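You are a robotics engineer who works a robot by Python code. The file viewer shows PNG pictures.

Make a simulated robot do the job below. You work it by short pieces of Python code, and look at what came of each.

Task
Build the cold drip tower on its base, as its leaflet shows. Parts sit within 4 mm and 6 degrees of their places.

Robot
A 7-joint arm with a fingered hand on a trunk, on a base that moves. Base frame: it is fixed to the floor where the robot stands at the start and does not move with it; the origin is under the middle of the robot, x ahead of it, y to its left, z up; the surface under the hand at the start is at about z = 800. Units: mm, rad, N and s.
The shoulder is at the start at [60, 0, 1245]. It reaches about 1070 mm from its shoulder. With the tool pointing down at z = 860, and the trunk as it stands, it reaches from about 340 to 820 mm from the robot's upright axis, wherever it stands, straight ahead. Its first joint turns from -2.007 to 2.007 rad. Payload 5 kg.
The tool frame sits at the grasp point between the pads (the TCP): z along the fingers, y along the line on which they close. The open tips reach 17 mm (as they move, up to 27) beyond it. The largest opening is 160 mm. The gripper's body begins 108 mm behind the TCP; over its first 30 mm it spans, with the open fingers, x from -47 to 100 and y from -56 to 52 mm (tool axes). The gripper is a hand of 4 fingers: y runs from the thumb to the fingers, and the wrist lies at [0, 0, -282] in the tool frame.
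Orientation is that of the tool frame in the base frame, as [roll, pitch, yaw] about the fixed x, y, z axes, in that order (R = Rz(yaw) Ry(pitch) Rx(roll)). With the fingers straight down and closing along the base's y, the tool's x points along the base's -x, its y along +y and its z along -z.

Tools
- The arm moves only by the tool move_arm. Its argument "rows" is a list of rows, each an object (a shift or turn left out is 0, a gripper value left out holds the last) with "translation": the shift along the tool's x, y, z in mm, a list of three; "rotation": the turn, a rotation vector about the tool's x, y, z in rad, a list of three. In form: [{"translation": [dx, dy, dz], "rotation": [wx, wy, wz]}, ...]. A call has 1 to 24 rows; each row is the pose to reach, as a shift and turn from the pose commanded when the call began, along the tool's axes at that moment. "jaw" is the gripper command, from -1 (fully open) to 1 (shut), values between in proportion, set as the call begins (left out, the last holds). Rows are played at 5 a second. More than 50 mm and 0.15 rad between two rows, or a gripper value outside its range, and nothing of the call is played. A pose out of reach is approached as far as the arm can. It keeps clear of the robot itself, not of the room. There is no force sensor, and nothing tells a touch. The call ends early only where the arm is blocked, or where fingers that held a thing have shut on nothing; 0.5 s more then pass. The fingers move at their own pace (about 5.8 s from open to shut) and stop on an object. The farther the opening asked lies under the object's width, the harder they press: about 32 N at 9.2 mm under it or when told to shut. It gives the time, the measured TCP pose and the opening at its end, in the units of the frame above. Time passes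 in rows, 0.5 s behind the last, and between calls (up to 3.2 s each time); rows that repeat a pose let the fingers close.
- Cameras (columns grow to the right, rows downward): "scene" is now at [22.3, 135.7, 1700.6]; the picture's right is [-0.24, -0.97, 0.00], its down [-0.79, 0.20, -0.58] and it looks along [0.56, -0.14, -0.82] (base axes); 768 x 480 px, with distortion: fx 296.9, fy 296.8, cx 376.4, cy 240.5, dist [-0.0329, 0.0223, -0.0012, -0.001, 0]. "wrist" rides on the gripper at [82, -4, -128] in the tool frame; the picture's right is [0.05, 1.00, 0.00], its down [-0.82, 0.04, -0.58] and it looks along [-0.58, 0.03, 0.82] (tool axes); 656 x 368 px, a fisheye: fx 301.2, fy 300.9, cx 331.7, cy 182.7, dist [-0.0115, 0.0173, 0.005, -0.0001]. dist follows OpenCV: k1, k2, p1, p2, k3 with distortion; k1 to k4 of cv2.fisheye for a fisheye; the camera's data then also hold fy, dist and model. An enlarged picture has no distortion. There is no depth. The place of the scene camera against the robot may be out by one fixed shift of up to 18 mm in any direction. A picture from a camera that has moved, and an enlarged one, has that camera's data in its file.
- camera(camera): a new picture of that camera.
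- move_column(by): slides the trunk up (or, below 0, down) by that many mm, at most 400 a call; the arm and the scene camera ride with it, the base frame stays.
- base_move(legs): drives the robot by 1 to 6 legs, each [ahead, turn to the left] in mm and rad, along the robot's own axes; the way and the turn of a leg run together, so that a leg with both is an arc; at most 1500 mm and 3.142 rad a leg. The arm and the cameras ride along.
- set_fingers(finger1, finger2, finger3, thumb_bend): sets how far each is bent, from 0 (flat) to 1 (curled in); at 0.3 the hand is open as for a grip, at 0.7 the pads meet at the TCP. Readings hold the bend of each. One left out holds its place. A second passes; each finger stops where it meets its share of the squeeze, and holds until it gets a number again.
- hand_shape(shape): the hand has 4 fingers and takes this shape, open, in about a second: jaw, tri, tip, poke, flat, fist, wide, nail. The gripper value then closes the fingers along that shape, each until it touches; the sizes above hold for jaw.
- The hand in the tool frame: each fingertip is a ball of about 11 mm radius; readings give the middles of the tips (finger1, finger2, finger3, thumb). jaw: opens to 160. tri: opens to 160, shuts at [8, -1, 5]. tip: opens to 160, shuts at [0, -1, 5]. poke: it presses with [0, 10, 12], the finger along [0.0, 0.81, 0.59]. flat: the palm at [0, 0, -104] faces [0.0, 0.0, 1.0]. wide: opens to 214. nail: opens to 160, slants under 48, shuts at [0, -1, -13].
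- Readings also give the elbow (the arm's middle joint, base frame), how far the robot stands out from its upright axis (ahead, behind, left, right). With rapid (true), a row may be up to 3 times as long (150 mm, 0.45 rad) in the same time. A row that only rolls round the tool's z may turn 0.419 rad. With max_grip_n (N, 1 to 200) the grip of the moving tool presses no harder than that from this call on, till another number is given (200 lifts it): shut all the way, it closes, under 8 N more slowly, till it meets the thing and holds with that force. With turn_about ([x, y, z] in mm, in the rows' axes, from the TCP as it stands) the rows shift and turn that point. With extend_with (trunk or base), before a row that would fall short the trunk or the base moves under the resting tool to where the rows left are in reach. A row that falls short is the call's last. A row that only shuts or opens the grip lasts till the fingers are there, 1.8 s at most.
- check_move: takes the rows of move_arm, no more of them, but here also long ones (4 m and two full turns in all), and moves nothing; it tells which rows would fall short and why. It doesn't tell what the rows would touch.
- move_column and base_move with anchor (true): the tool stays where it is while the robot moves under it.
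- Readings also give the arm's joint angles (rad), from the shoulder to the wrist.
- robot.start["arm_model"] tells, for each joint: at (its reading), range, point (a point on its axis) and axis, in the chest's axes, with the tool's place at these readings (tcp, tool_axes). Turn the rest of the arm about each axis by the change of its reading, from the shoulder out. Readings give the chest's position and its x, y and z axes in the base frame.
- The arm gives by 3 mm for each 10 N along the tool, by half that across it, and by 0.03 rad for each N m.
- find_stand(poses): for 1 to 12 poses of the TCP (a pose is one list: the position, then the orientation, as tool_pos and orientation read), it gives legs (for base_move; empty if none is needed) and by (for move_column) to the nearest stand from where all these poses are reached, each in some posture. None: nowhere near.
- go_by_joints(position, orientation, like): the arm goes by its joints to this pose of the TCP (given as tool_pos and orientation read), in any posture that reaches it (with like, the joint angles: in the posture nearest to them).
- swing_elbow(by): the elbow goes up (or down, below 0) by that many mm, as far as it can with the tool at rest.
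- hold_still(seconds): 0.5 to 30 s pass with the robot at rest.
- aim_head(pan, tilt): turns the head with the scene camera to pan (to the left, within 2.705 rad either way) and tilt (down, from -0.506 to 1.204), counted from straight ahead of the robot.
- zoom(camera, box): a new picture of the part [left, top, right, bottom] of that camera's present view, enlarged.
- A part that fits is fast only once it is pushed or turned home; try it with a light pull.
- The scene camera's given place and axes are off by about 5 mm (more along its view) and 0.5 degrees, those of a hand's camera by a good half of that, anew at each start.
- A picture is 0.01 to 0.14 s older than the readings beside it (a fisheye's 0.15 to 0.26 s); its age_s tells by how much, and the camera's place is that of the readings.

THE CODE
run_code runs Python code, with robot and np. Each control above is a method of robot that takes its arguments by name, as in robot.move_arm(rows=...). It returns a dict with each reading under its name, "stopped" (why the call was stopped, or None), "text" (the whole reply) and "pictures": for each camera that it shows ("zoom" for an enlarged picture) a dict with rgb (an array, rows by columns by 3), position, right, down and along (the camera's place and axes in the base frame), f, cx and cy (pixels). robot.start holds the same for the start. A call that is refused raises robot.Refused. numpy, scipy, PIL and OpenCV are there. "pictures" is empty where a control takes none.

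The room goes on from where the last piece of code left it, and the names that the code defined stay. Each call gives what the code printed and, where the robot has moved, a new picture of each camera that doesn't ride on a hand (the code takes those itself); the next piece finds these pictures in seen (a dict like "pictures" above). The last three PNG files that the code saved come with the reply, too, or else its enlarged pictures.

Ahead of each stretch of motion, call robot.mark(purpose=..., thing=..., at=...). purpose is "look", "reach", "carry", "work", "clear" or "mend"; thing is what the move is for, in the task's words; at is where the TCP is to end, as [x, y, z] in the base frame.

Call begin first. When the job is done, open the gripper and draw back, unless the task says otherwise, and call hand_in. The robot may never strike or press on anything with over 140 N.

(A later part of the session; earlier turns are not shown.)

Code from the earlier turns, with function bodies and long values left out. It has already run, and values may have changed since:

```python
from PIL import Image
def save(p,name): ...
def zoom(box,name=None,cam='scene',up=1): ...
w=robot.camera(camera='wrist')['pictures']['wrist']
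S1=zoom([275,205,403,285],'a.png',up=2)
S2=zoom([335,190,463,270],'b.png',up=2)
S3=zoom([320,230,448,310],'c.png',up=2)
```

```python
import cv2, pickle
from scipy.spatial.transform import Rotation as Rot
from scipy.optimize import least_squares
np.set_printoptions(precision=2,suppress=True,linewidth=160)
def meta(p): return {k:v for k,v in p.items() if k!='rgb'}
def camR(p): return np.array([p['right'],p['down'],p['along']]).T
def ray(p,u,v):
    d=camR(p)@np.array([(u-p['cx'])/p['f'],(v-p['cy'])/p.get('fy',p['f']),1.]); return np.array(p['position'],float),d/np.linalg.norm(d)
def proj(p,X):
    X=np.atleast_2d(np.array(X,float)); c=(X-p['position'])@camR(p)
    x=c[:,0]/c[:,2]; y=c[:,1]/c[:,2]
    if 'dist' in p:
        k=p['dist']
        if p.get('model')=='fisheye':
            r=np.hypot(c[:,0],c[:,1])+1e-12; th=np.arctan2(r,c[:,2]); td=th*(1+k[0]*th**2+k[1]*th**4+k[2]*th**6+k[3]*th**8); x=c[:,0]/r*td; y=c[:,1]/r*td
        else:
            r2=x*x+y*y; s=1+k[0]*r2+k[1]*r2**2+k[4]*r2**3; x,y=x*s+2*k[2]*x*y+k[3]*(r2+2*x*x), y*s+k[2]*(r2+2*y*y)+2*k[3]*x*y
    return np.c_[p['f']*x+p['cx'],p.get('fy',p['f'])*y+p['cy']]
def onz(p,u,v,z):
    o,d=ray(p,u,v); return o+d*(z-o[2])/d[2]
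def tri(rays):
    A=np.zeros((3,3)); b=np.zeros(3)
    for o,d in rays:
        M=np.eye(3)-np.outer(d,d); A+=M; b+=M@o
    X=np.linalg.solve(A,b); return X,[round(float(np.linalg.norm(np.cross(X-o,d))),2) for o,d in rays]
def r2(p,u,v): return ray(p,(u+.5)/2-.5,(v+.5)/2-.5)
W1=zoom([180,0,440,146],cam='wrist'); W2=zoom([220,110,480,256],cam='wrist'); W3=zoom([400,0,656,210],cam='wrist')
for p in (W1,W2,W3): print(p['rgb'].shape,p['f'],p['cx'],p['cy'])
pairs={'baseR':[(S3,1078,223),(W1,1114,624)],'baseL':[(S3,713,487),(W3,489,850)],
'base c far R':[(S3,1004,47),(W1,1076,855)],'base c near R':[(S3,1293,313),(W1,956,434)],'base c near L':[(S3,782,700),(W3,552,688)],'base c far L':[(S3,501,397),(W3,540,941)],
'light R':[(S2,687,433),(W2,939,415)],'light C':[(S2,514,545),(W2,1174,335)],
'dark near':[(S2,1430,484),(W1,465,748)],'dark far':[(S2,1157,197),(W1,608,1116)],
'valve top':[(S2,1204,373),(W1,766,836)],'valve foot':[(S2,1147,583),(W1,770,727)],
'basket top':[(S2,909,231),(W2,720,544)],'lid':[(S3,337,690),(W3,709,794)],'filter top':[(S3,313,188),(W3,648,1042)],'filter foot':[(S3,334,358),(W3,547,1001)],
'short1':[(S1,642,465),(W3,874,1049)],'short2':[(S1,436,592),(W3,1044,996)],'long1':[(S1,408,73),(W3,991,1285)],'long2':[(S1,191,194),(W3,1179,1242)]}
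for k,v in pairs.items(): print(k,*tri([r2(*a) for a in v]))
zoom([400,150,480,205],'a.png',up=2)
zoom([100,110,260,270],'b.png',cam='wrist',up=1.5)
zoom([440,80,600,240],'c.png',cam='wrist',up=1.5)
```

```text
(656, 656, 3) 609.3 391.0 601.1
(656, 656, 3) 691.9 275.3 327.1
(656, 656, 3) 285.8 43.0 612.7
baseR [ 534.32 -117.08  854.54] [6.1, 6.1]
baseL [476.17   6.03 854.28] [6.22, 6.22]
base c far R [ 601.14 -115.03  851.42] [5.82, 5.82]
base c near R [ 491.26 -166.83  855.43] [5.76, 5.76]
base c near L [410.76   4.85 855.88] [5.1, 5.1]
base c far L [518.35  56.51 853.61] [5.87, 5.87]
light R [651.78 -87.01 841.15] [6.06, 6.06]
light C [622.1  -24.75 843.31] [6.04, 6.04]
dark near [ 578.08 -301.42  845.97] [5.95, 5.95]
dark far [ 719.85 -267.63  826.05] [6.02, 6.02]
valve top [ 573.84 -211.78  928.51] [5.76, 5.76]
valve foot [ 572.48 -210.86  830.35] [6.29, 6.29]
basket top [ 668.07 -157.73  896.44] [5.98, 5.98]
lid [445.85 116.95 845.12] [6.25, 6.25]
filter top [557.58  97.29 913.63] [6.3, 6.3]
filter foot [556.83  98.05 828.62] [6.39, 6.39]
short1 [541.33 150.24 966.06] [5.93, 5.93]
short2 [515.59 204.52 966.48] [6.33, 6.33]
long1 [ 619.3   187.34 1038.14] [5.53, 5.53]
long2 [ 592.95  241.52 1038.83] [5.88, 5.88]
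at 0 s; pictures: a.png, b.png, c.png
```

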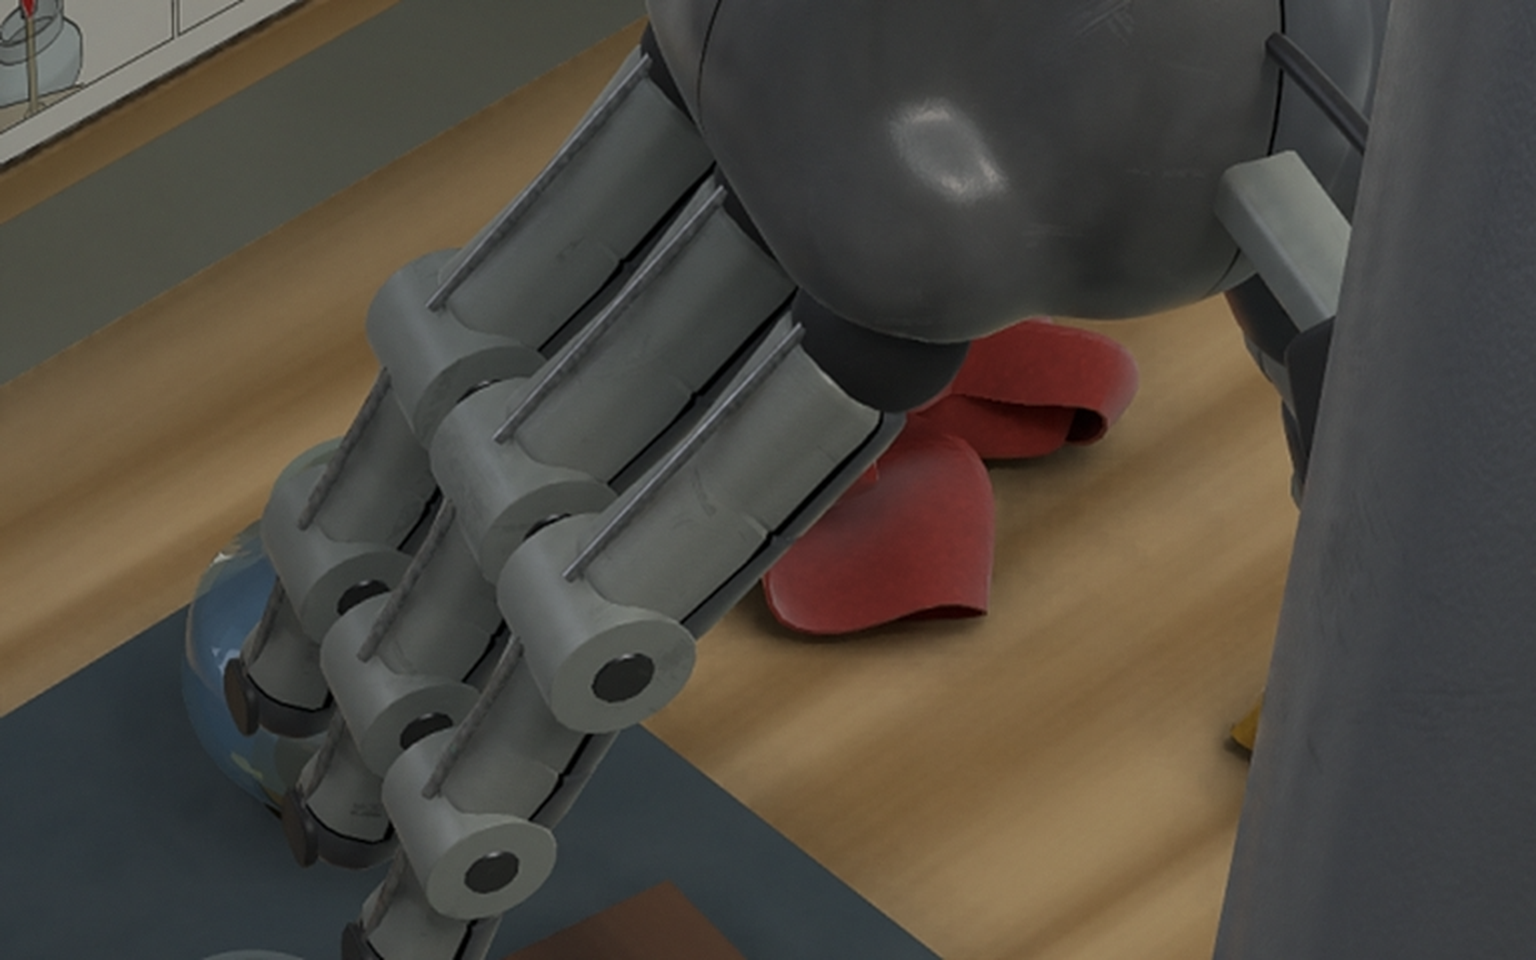

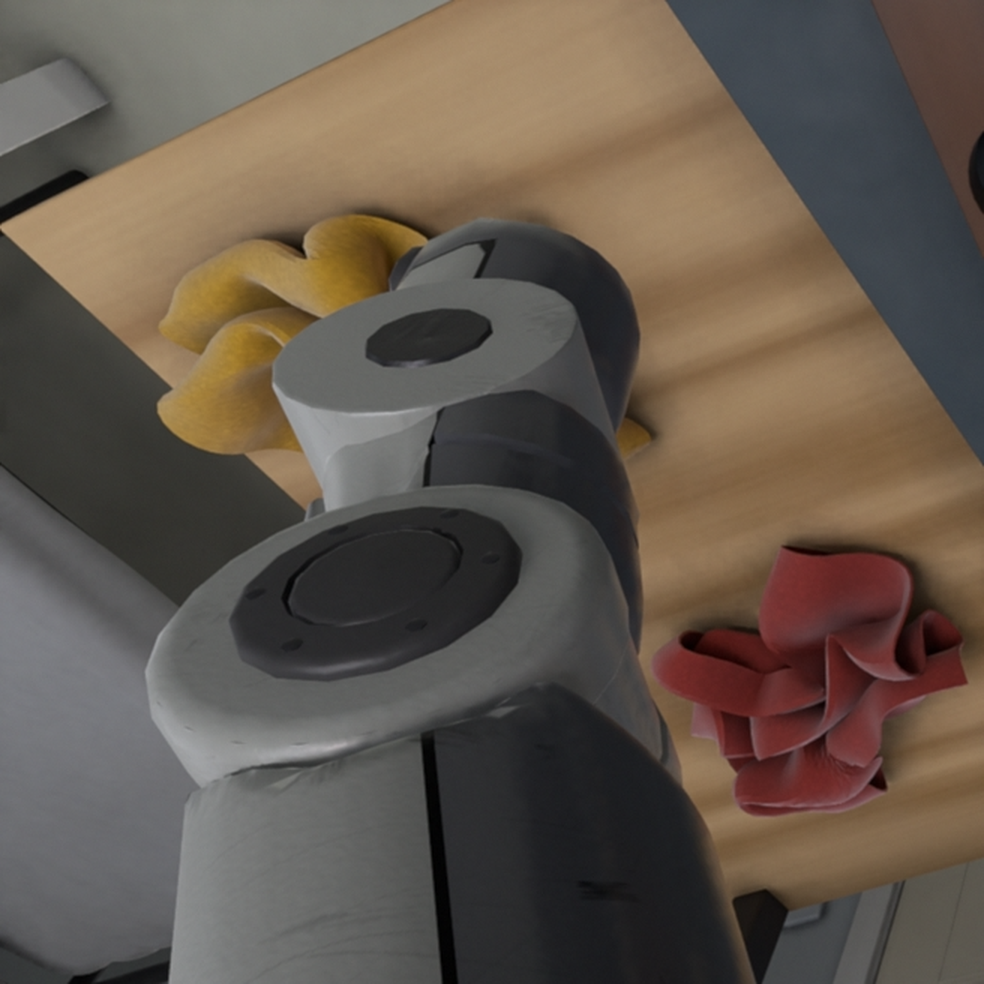

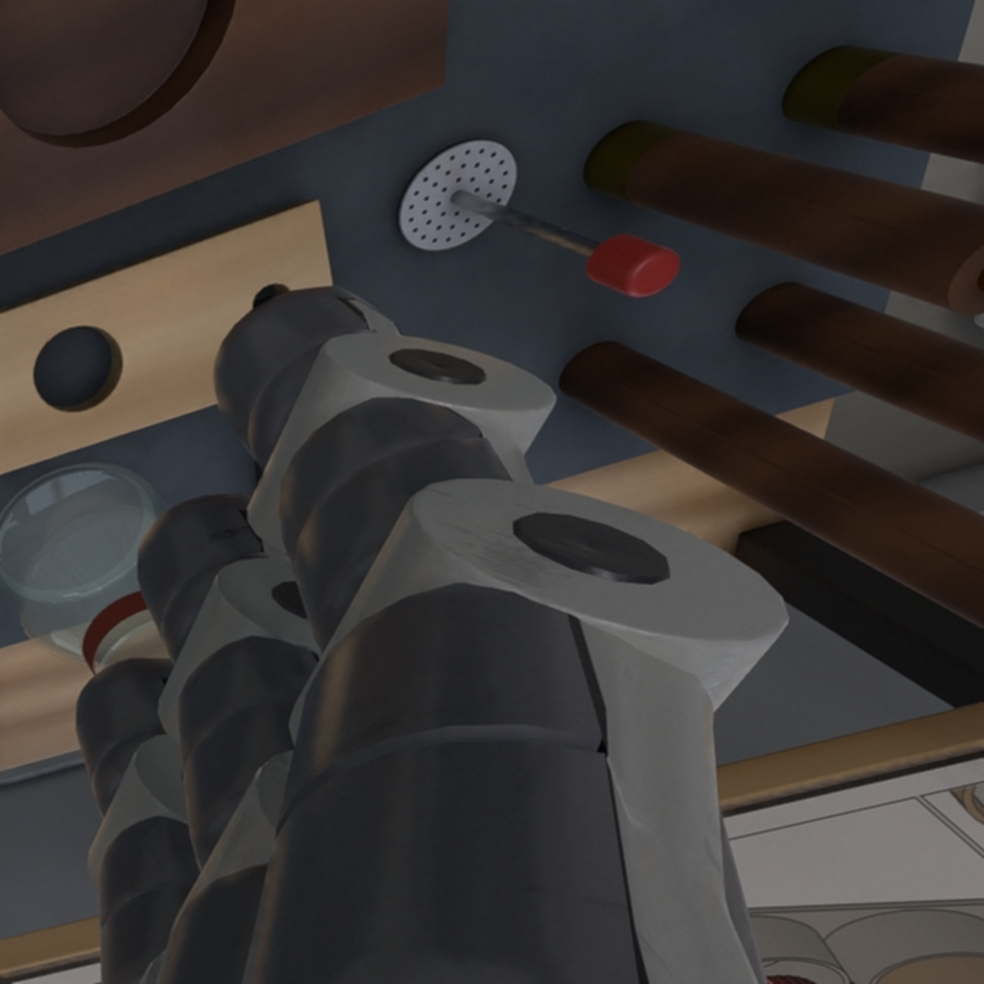

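```python
from scipy.ndimage import map_coordinates, gaussian_filter
from PIL import ImageDraw
CAM={}
def snap(cams=('scene','wrist')):
    for c in cams: CAM[c]=robot.camera(camera=c)['pictures'][c]
def zat(cam,X,half):
    p=CAM[cam]; X=np.array(X,float); uv=proj(p,X)[0]; d=np.linalg.norm(X-p['position']); H,W=p['rgb'].shape[:2]
    h=half/d*p['f']
    if cam=='scene': h=max(h,30); wv=h*1.6
    else: h=max(h,30); wv=h
    b=[max(0,uv[0]-wv),max(0,uv[1]-h),min(W,uv[0]+wv),min(H,uv[1]+h)]
    return zoom([round(x) for x in b],cam=cam)
def circ(c,r,a=None):
    if a is None: a=np.linspace(0,2*np.pi,72,endpoint=False)
    return np.array(c,float)+np.c_[r*np.cos(a),r*np.sin(a),0*a]
def edges(p,uv,n,w,sig=1.2,pol=0):
    im=p['rgb'].astype(float); im=np.sqrt(im+4)
    im=gaussian_filter(im,(sig,sig,0)); s=np.arange(-w,w+.01,.25); t=np.c_[-n[:,1],n[:,0]]
    prof=0
    for k in (-1.5,0,1.5):
        P=uv[:,None,:]+s[None,:,None]*n[:,None,:]+k*t[:,None,:]
        prof=prof+np.stack([map_coordinates(im[...,c],[P[...,1],P[...,0]],order=3,mode='nearest') for c in range(3)],-1)/3
    d=np.gradient(prof,axis=1)*4
    g=np.linalg.norm(d,axis=2) if pol==0 else pol*d.sum(2)/1.73
    g=g*np.exp(-.5*(s/(1.5*w))**2)
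    i=g.argmax(1); ok=(i>0)&(i<len(s)-1); E=uv+s[i][:,None]*n
    H,W=im.shape[:2]; ok&=(E[:,0]>2)&(E[:,0]<W-3)&(E[:,1]>2)&(E[:,1]<H-3)
    return E,g.max(1),ok
def fitcirc(p,c,r,wmm=(2.5,1,.6),a=None,pol=0,fixr=False):
    c=np.array(c,float)
    if a is None: a=np.linspace(0,2*np.pi,72,endpoint=False)
    for w in wmm:
        uv=proj(p,circ(c,r,a)); t=proj(p,circ(c,r,a+.01))-uv; sc=np.linalg.norm(t,axis=1).mean()/(.01*r)
        n=np.c_[t[:,1],-t[:,0]]; n/=np.linalg.norm(n,axis=1)[:,None]
        if ((uv-proj(p,c))*n).sum()<0: n=-n
        E,g,ok=edges(p,uv,n,max(w*sc,2),pol=pol); ok&=g>.3*np.median(g)
        Q=np.array([onz(p,*e,c[2]) for e in E[ok]])
        f=least_squares(lambda x:np.hypot(Q[:,0]-x[0],Q[:,1]-x[1])-(r if fixr else x[2]),[c[0],c[1],r],loss='cauchy',f_scale=max(.1,w/6))
        c[:2]=f.x[:2]; r=r if fixr else f.x[2]
    return dict(c=c,r=r,E=E[ok],res=np.median(np.abs(f.fun)),d=(c-p['position'])@camR(p),p=p)
def tile(fits,name,size=300,cols=5):
    ims=[]
    for k,f in fits.items():
        p=f['p']; uv=proj(p,circ(f['c'],f['r'])); m=uv.mean(0); h=np.abs(uv-m).max()*1.5; s=size/(2*h)
        M=np.array([[s,0,size/2-m[0]*s],[0,s,size/2-m[1]*s]])
        im=Image.fromarray(cv2.warpAffine((255*(p['rgb']/255.)**.65).astype(np.uint8),M,(size,size),flags=cv2.INTER_CUBIC)); D=ImageDraw.Draw(im)
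        for e in uv[::2]: q=M@[*e,1]; D.ellipse([q[0]-1,q[1]-1,q[0]+1,q[1]+1],fill='lime')
        D.text((3,3),str(k),fill='yellow'); ims.append(im)
    rows=(len(ims)+cols-1)//cols; T=Image.new('RGB',(size*min(cols,len(ims)),size*rows))
    for i,im in enumerate(ims): T.paste(im,(i%cols*size,i//cols*size))
    T.save(name)
snap()
print(meta(CAM['scene']))
Z0={'baseR':(853,6.5),'baseL':(853,6.5),'light R':(845,6.5),'light C':(845,15.5),'dark near':(840,6.5),'dark far':(840,6.5),'valve foot':(831,8.7),'lid':(844,8.5),'filter foot':(830,18.5)}
pairs['baseC']=[(S3,900,354),(W3,362,899)]; Z0['baseC']=(853,37.5)
pairs['dark C']=[(S2,1290,337),(W1,543,946)]; Z0['dark C']=(840,24)
F0={}
for k,(z,r) in Z0.items():
    for cam,(p,u,v) in zip(('scene','wrist'),pairs[k]):
        X=onz(p,u/2-.25,v/2-.25,z); q=zat(cam,X,r*1.6); f=fitcirc(q,X,r); F0[cam,k]=f
        print(cam,k,f['c'],round(f['r'],2),round(f['res'],3),q['f'])
tile(F0,'a.png',cols=6,size=250)
```

```text
{'position': array([  22.3,  135.7, 1700.6]), 'right': array([-0.24, -0.97,  0.  ]), 'down': array([-0.79,  0.2 , -0.58]), 'along': array([ 0.56, -0.14, -0.82]), 'f': 296.9, 'cx': 376.4, 'cy': 240.5, 'fy': 296.8, 'dist': array([-0.03,  0.02, -0.  , -0.  ,  0.  ]), 'model': 'radial', 'age_s': 0.029}
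scene baseR [ 540.6  -114.11  853.  ] 6.31 0.006 2366.2
wrist baseR [ 529.9  -120.76  853.  ] 6.45 0.03 2423.0
scene baseL [482.67   8.93 853.  ] 6.36 0.037 2366.2
wrist baseL [471.65   2.69 853.  ] 6.42 0.032 1719.3
scene light R [656.22 -84.16 845.  ] 6.78 0.331 2369.4
wrist light R [644.48 -91.24 845.  ] 6.84 0.2 2447.2
scene light C [626.89 -22.56 845.  ] 15.69 0.28 2369.4
wrist light C [617.53 -30.01 845.  ] 17.37 0.209 2447.2
scene dark near [ 585.15 -299.49  840.  ] 6.54 0.034 2354.6
wrist dark near [ 576.58 -307.61  840.  ] 6.79 0.055 2447.2
scene dark far [ 715.24 -259.73  840.  ] 6.43 0.035 2360.6
wrist dark far [ 705.47 -268.04  840.  ] 6.59 0.031 2447.2
scene valve foot [ 577.49 -206.8   831.  ] 8.34 0.034 2362.6
wrist valve foot [ 568.26 -215.19  831.  ] 8.45 0.021 2447.2
scene lid [452.38 119.95 844.  ] 8.41 0.01 2359.8
wrist lid [441.48 112.9  844.  ] 8.37 0.015 1195.7
scene filter foot [562.67 100.72 830.  ] 18.96 0.028 2366.2
wrist filter foot [551.54  92.17 830.  ] 18.54 0.035 1711.3
scene baseC [511.55 -52.49 853.  ] 37.6 0.064 2366.2
wrist baseC [500.82 -59.15 853.  ] 37.6 0.076 1440.9
scene dark C [ 650.39 -279.55  840.  ] 23.62 0.054 2358.6
wrist dark C [ 640.89 -287.79  840.  ] 23.82 0.047 2447.2
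at 0 s; pictures: a.png
```

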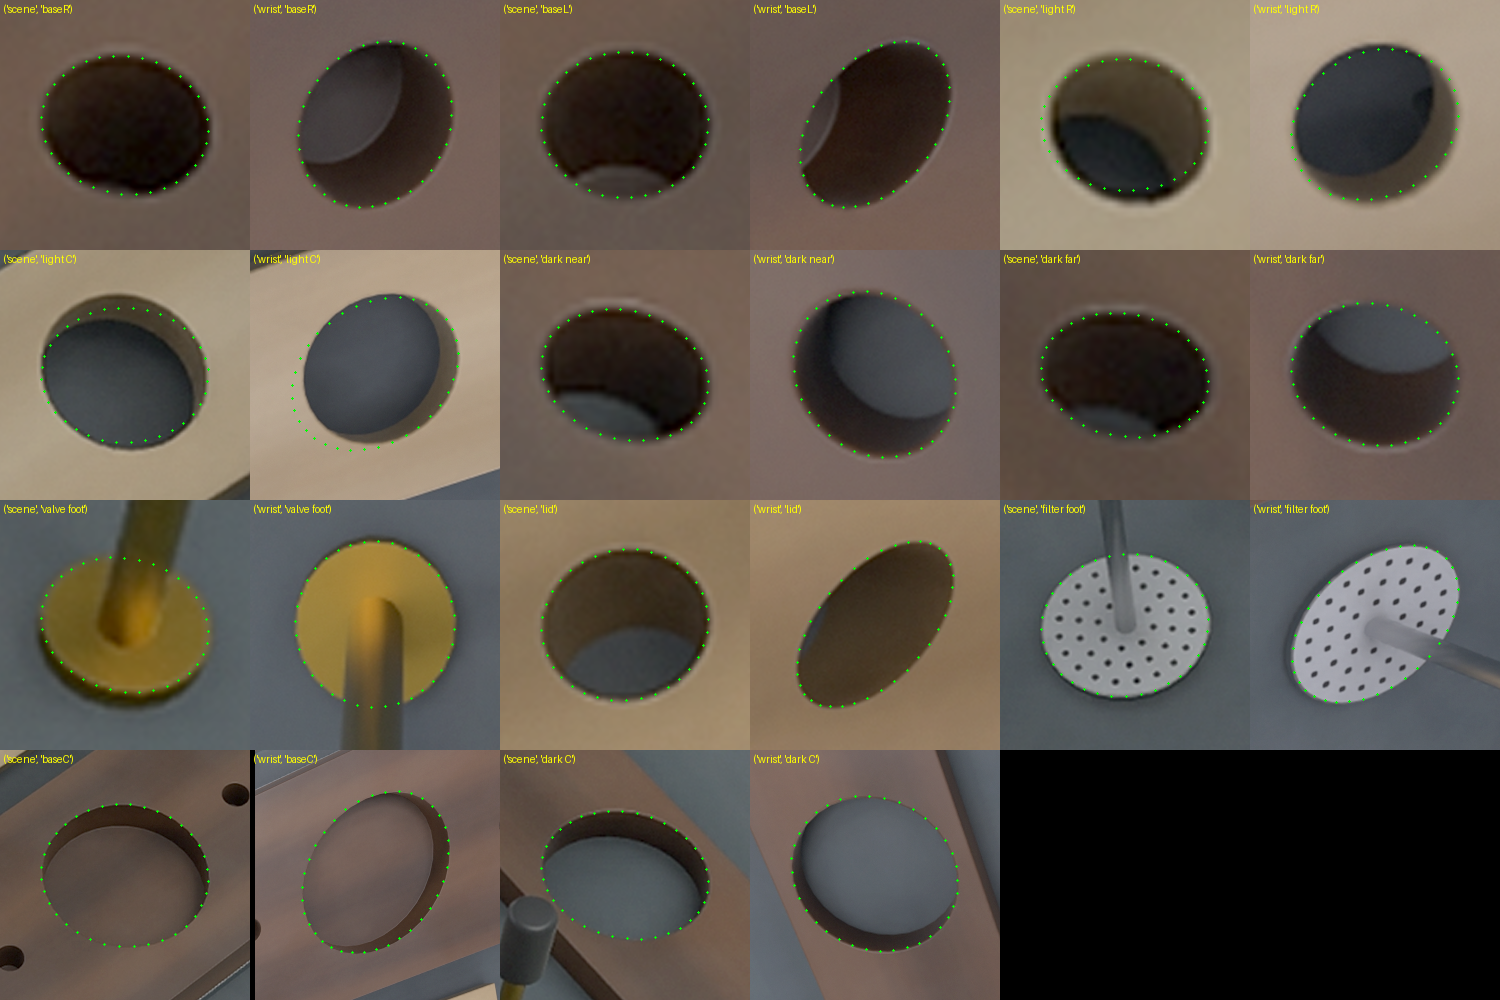

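```python
def br(p,g=.65): return (255*(p['rgb']/255.)**g).astype(np.uint8)
def mosaic(ps,name,cols=2,h=None):
    ims=[Image.fromarray(br(p)) if isinstance(p,dict) else p for p in ps]
    if h: ims=[i.resize((int(i.width*h/i.height),h),Image.LANCZOS) for i in ims]
    w=max(i.width for i in ims); hh=max(i.height for i in ims); rows=(len(ims)+cols-1)//cols
    T=Image.new('RGB',(w*cols,hh*rows))
    for i,im in enumerate(ims): T.paste(im,(i%cols*w,i//cols*hh))
    T.save(name)
A=[zat('scene',[590,55,840],45),zat('scene',[665,-95,840],45),zat('scene',[700,5,870],70),zat('scene',[672,-152,860],55)]
mosaic(A,'a.png')
B=[zat('wrist',[660,-90,840],50),zat('wrist',[700,5,870],75),zat('wrist',[665,-160,870],55),zat('wrist',[790,-235,870],65)]
mosaic(B,'b.png')
print(onz(S1,30,233,800),onz(S1,0,249,800),onz(S1,75,313,828),onz(S1,81,331,800))
```

```text
[710.6  329.15 800.  ] [703.03 347.69 800.  ] [625.79 301.44 828.  ] [631.58 304.28 800.  ]
at 0 s; pictures: a.png, b.png
```

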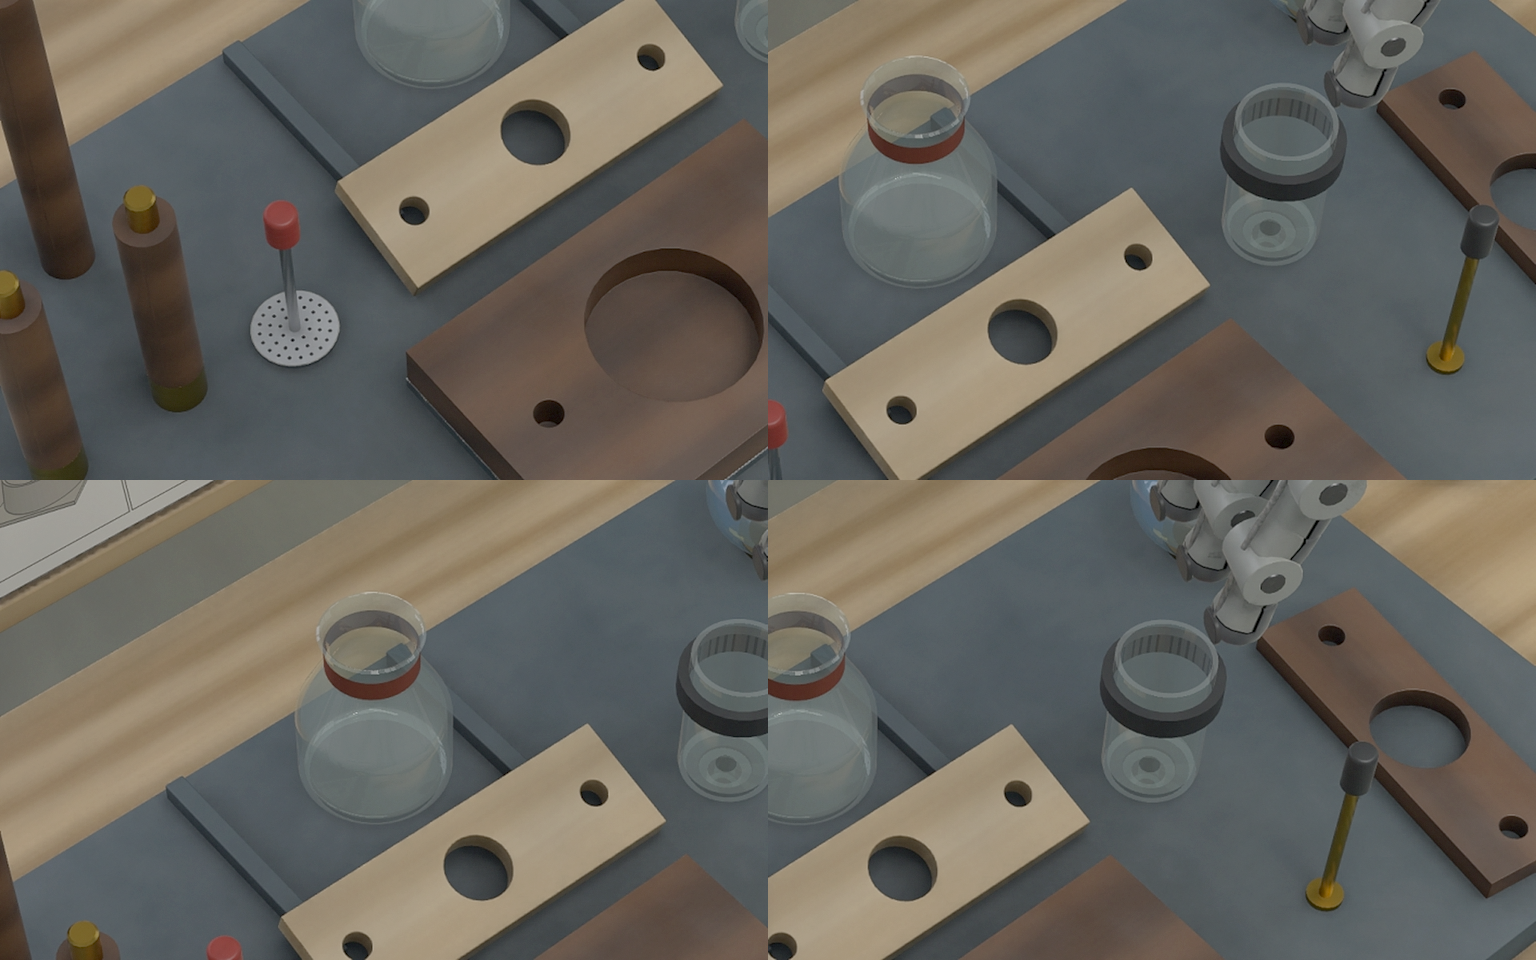

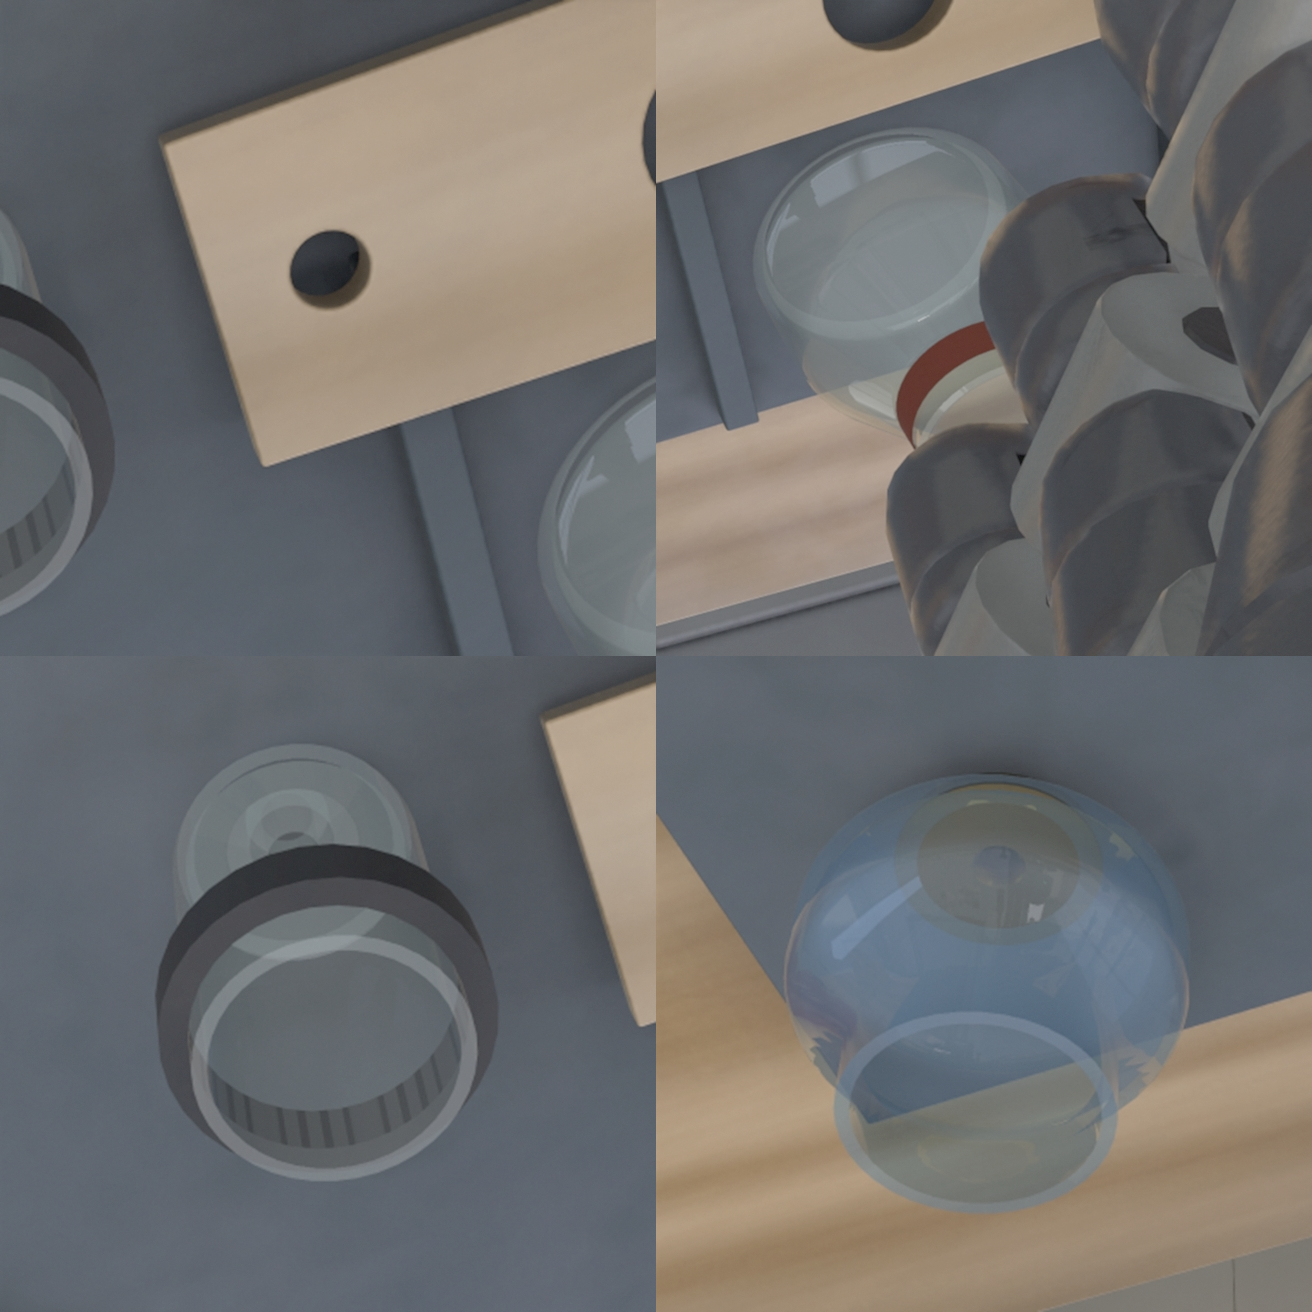

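```python
def sh(p,d=(-10.5,-7.2,0)):
    q=dict(p); q['position']=p['position']+np.array(d); return q
ang=np.radians(25.25); U=np.array([np.cos(ang),np.sin(ang),0]); V=np.array([-np.sin(ang),np.cos(ang),0]); Zv=np.array([0,0,1.])
def uvz(X): X=np.array(X); return np.array([X@U,X@V,X[2]])
def plane(p,a,b):
    o,d1=r2(p,*a); _,d2=r2(p,*b); n=np.cross(d1,d2); n/=np.linalg.norm(n); return n,n@o
n2,c2=plane(W2,(230,1312),(1200,1082))
for a in [(0,265),(470,0)]:
    o,d=r2(sh(S1),*a); X=o+d*(c2-n2@o)/(n2@d); print('upper board edge',X,uvz(X))
def height(p,u,v,xy):
    o,d=ray(p,u,v); t=((np.array(xy)-o[:2])@d[:2])/(d[:2]@d[:2]); X=o+t*d; return X
q=sh(A[2]); F={}
F['bot']=fitcirc(q,onz(q,376,762,829),34,a=np.radians(np.linspace(100,240,40)));print(F['bot']['c'],F['bot']['r'])
X=height(q,371,632,F['bot']['c'][:2]); print(X)
F['top']=fitcirc(q,X,23);print(F['top']['c'],F['top']['r'])
# red band
for z in (895,900,905,910,915):
    f=fitcirc(q,onz(q,372,699,z)+np.array([21,-4,0]),21,a=np.radians(np.linspace(105,235,40)),pol=1); 
    w_=B[1]; P=np.array([onz(w_,*e,z) for e in [(330,322),(290,333),(258,360),(241,395),(243,422)]])
    g=least_squares(lambda x:np.hypot(P[:,0]-x[0],P[:,1]-x[1])-f['r'],f['c'][:2])
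    print(z,f['c'],f['r'],g.x,g.fun)
F['band']=f
tile(F,'a.png',size=450)
print(uvz(F['bot']['c']))
```

```text
upper board edge [633.3  295.26 976.2 ] [698.74  -3.1  976.2 ]
upper board edge [695.8  166.19 975.24] [ 700.21 -146.5   975.24]
Traceback (most recent call last):
  File "code8", line 14, in <module>
    F['bot']=fitcirc(q,onz(q,376,762,829),34,a=np.radians(np.linspace(100,240,40)));print(F['bot']['c'],F['bot']['r'])
             ~~~~~~~^^^^^^^^^^^^^^^^^^^^^^^^^^^^^^^^^^^^^^^^^^^^^^^^^^^^^^^^^^^^^^^
  File "code6", line 39, in fitcirc
    f=least_squares(lambda x:np.hypot(Q[:,0]-x[0],Q[:,1]-x[1])-(r if fixr else x[2]),[c[0],c[1],r],loss='cauchy',f_scale=max(.1,w/6))
  File "code6", line 39, in <lambda>
    f=least_squares(lambda x:np.hypot(Q[:,0]-x[0],Q[:,1]-x[1])-(r if fixr else x[2]),[c[0],c[1],r],loss='cauchy',f_scale=max(.1,w/6))
                                      ~^^^^^
IndexError: too many indices for array: array is 1-dimensional, but 2 were indexed
at 0 s; pictures: none, as the robot has not moved
```

```python
q=sh(A[2]); F={}
F['bot']=fitcirc(q,onz(q,376,762-480,829),34,a=np.radians(np.linspace(100,240,40)));print(F['bot']['c'],F['bot']['r'])
X=height(q,371,632-480,F['bot']['c'][:2]); print(X)
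F['top']=fitcirc(q,X,23);print(F['top']['c'],F['top']['r'])
for z in (895,900,905,910,915):
    f=fitcirc(q,onz(q,372,699-480,z)+np.array([21,-4,0]),21,a=np.radians(np.linspace(105,235,40)),pol=1); 
    w_=B[1]; P=np.array([onz(w_,*e,z) for e in [(330,322),(290,333),(258,360),(241,395),(243,422)]])
    g=least_squares(lambda x:np.hypot(P[:,0]-x[0],P[:,1]-x[1])-f['r'],f['c'][:2])
    print(z,f['c'],f['r'],g.x,g.fun)
F['band']=f
tile(F,'a.png',size=450)
print(uvz(F['bot']['c']))
S4=zoom([235,150,395,250]); W4=zoom([170,180,470,368],cam='wrist')
mosaic([S4],'b.png',cols=1,h=960); mosaic([W4],'c.png',cols=1,h=1312)
```

```text
[702.8   -2.53 829.  ] 36.23887173351657
[702.8   -2.53 916.51]
[702.73  -2.51 916.51] 24.300987186941306
895 [703.84  -2.5  895.  ] 21.729294442816258 [700.92   3.15] [-0.7   0.57  0.24 -0.17 -0.26]
900 [699.56  -1.71 900.  ] 21.629860099901688 [697.51   0.06] [-0.75  0.58  0.28 -0.15 -0.32]
905 [695.23  -0.91 905.  ] 21.472273763176734 [694.08  -3.09] [-0.78  0.58  0.31 -0.14 -0.36]
910 [690.94  -0.09 910.  ] 21.33233915503878 [690.65  -6.23] [-0.82  0.59  0.35 -0.12 -0.4 ]
915 [686.66   0.72 915.  ] 21.212867779007325 [687.23  -9.34] [-0.85  0.6   0.39 -0.1  -0.44]
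[ 634.57 -302.09  829.  ]
at 0 s; pictures: a.png, b.png, c.png
```

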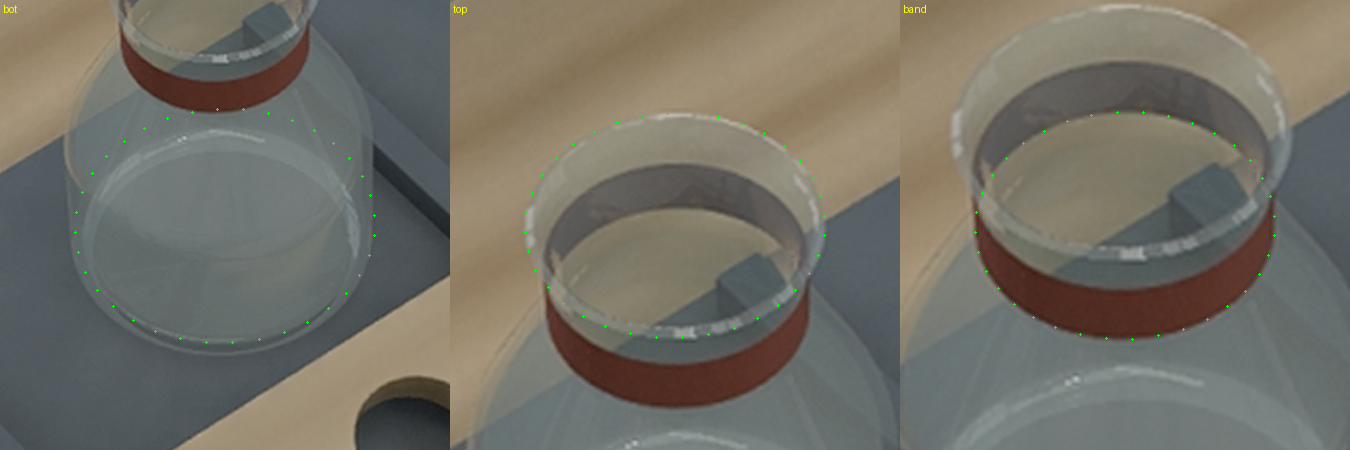

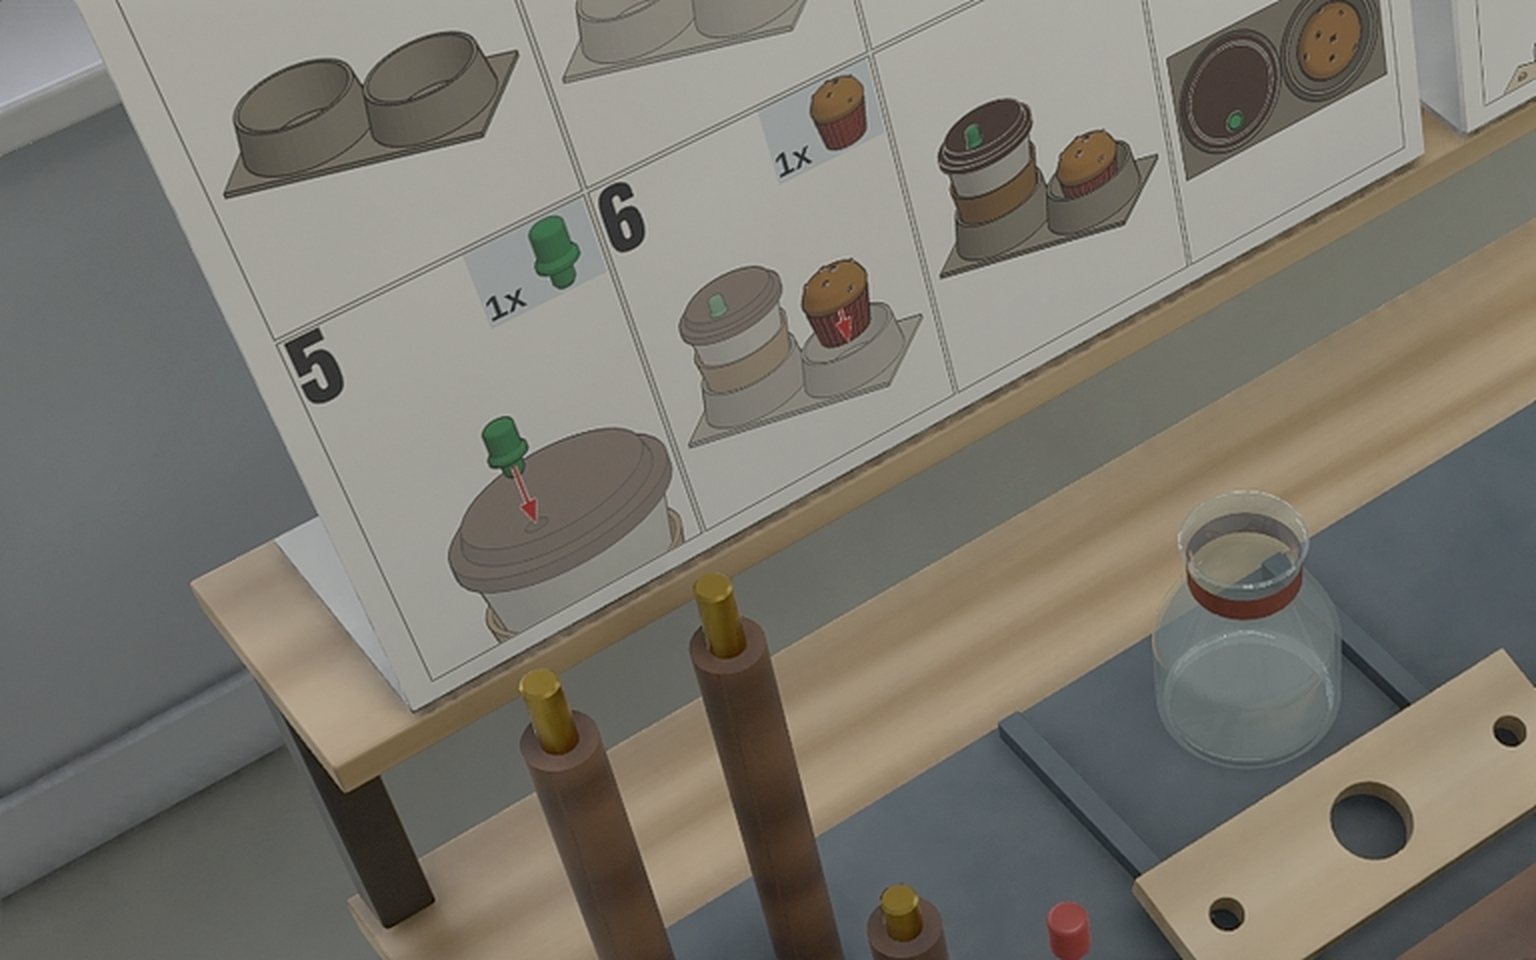

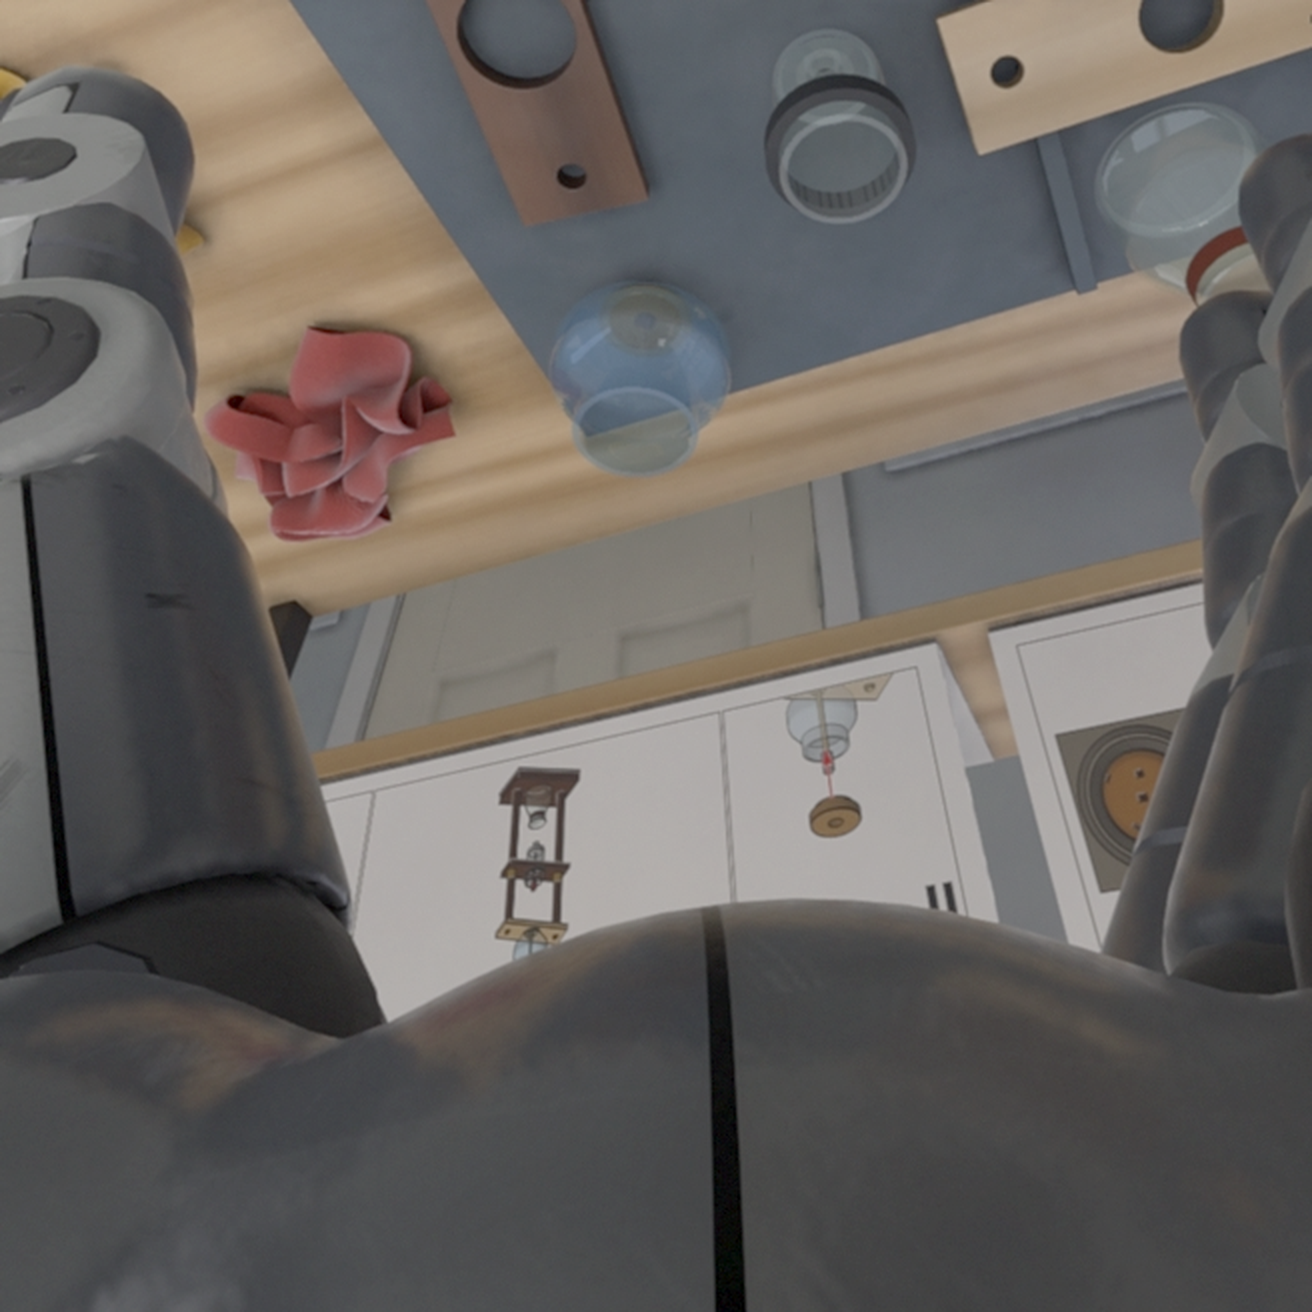

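```python
for a,b in [((1424,156),(988,632)),((1467,132),(938,644)),((1405,147),(1019,646)),((1484,105),(917,667)),((1386,74),(1058,734))]:
    X,e=tri([r2(sh(S4),*a),r2(W4,*b)]); print(X,e,uvz(X))
print(uvz(onz(sh(S4),433/2,903/2,800)),uvz(onz(sh(S4),387/2,927/2,800)))
L1=zoom([378,60,474,120]); W5=zoom([400,300,468,368],cam='wrist')
for u0 in (740,760,780,800,820):
    o,d=r2(sh(L1),45,208); print(u0,uvz(o+d*(u0-o@U)/(d@U)))
```

```text
[806.27 -97.7  990.42] [0.49, 0.49] [ 687.56 -432.3   990.42]
[ 812.63 -115.98  992.27] [0.87, 0.87] [ 685.52 -451.54  992.27]
[802.08 -89.1  999.37] [0.95, 0.95] [ 687.43 -422.73  999.37]
[ 818.67 -124.01  998.34] [0.97, 0.97] [ 687.56 -461.38  998.34]
[ 805.82  -82.45 1030.91] [1.18, 1.18] [ 693.65 -418.31 1030.91]
[769.97  -6.29 800.  ] [771.21  12.81 800.  ]
740 [ 740.   -458.47 1285.95]
760 [ 760.   -475.36 1273.66]
780 [ 780.   -492.26 1261.36]
800 [ 800.   -509.15 1249.07]
820 [ 820.   -526.04 1236.77]
at 0 s; pictures: 053_zoom.png, 054_zoom.png
```

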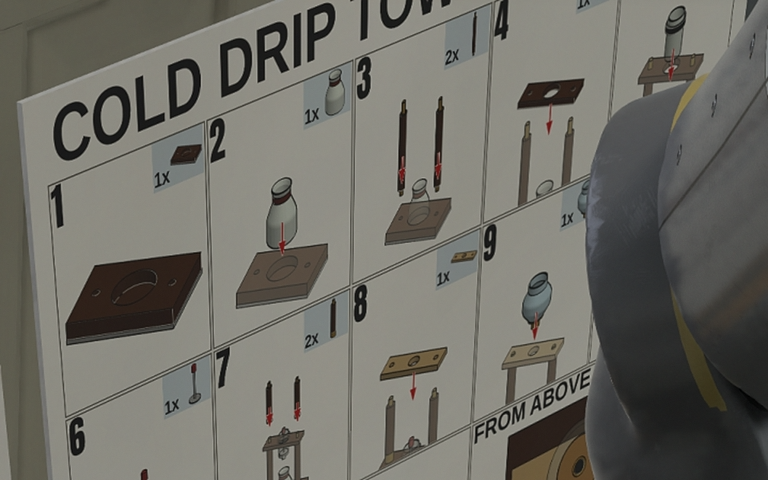

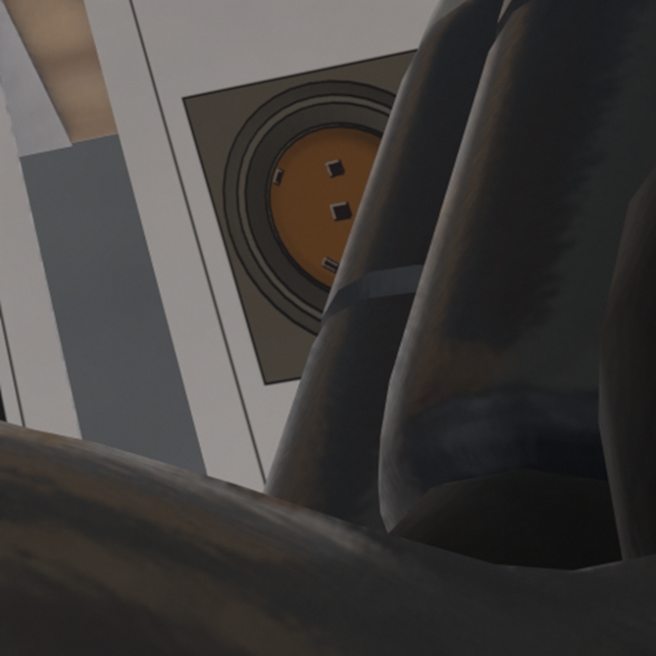

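```python
ST=robot.start
def pose(r=None):
    r=r or ST; return np.array(r['tool_pos'],float),Rot.from_euler('xyz',r['orientation']).as_matrix()
def sphere_sil(p,c,r,n=48):
    d=c-p['position']; L=np.linalg.norm(d); d/=L; a=np.cross(d,[0.3,0.5,0.8]); a/=np.linalg.norm(a); b=np.cross(d,a)
    t=np.linspace(0,2*np.pi,n,endpoint=False); rr=r*np.sqrt(1-r*r/L/L)
    return c-d*r*r/L+rr*(np.cos(t)[:,None]*a+np.sin(t)[:,None]*b)
def over(p,sets,g=.65,up=1):
    im=Image.fromarray(br(p,g))
    if up!=1: im=im.resize((int(im.width*up),int(im.height*up)),Image.LANCZOS)
    D=ImageDraw.Draw(im); cols=['lime','red','cyan','yellow','magenta','orange']
    for i,X in enumerate(sets):
        for e in (proj(p,X)+.5)*up-.5:
            if abs(e).max()<1e4: D.ellipse([e[0]-1,e[1]-1,e[0]+1,e[1]+1],fill=cols[i%6])
    return im
P,R=pose(); print(P,R)
print((CAM['wrist']['position']-P)@R, (R.T@camR(CAM['wrist'])).round(4).tolist())
tips=P+np.array(ST['fingertips'])@R.T
TP0=[zat('wrist',t,25) for t in tips]
mosaic([over(q,[sphere_sil(q,t,r)]) for q,t,r in zip(TP0,tips,(11,11,11,13))],'a.png')
r=robot.camera(camera='wrist'); print(r.keys(), r['text'])
```

```text
[ 553.8 -210.4 1095.6] [[-1. -0. -0.]
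 [-0.  1.  0.]
 [ 0.  0. -1.]]
[  83.14   -6.29 -127.62] [[0.0503, -0.8158, -0.5763], [0.9988, 0.0406, 0.0296], [-0.0008, -0.577, 0.8167]]
dict_keys(['stopped', 'text', 'taken', 'pictures']) taken
at 0 s; pictures: a.png
```

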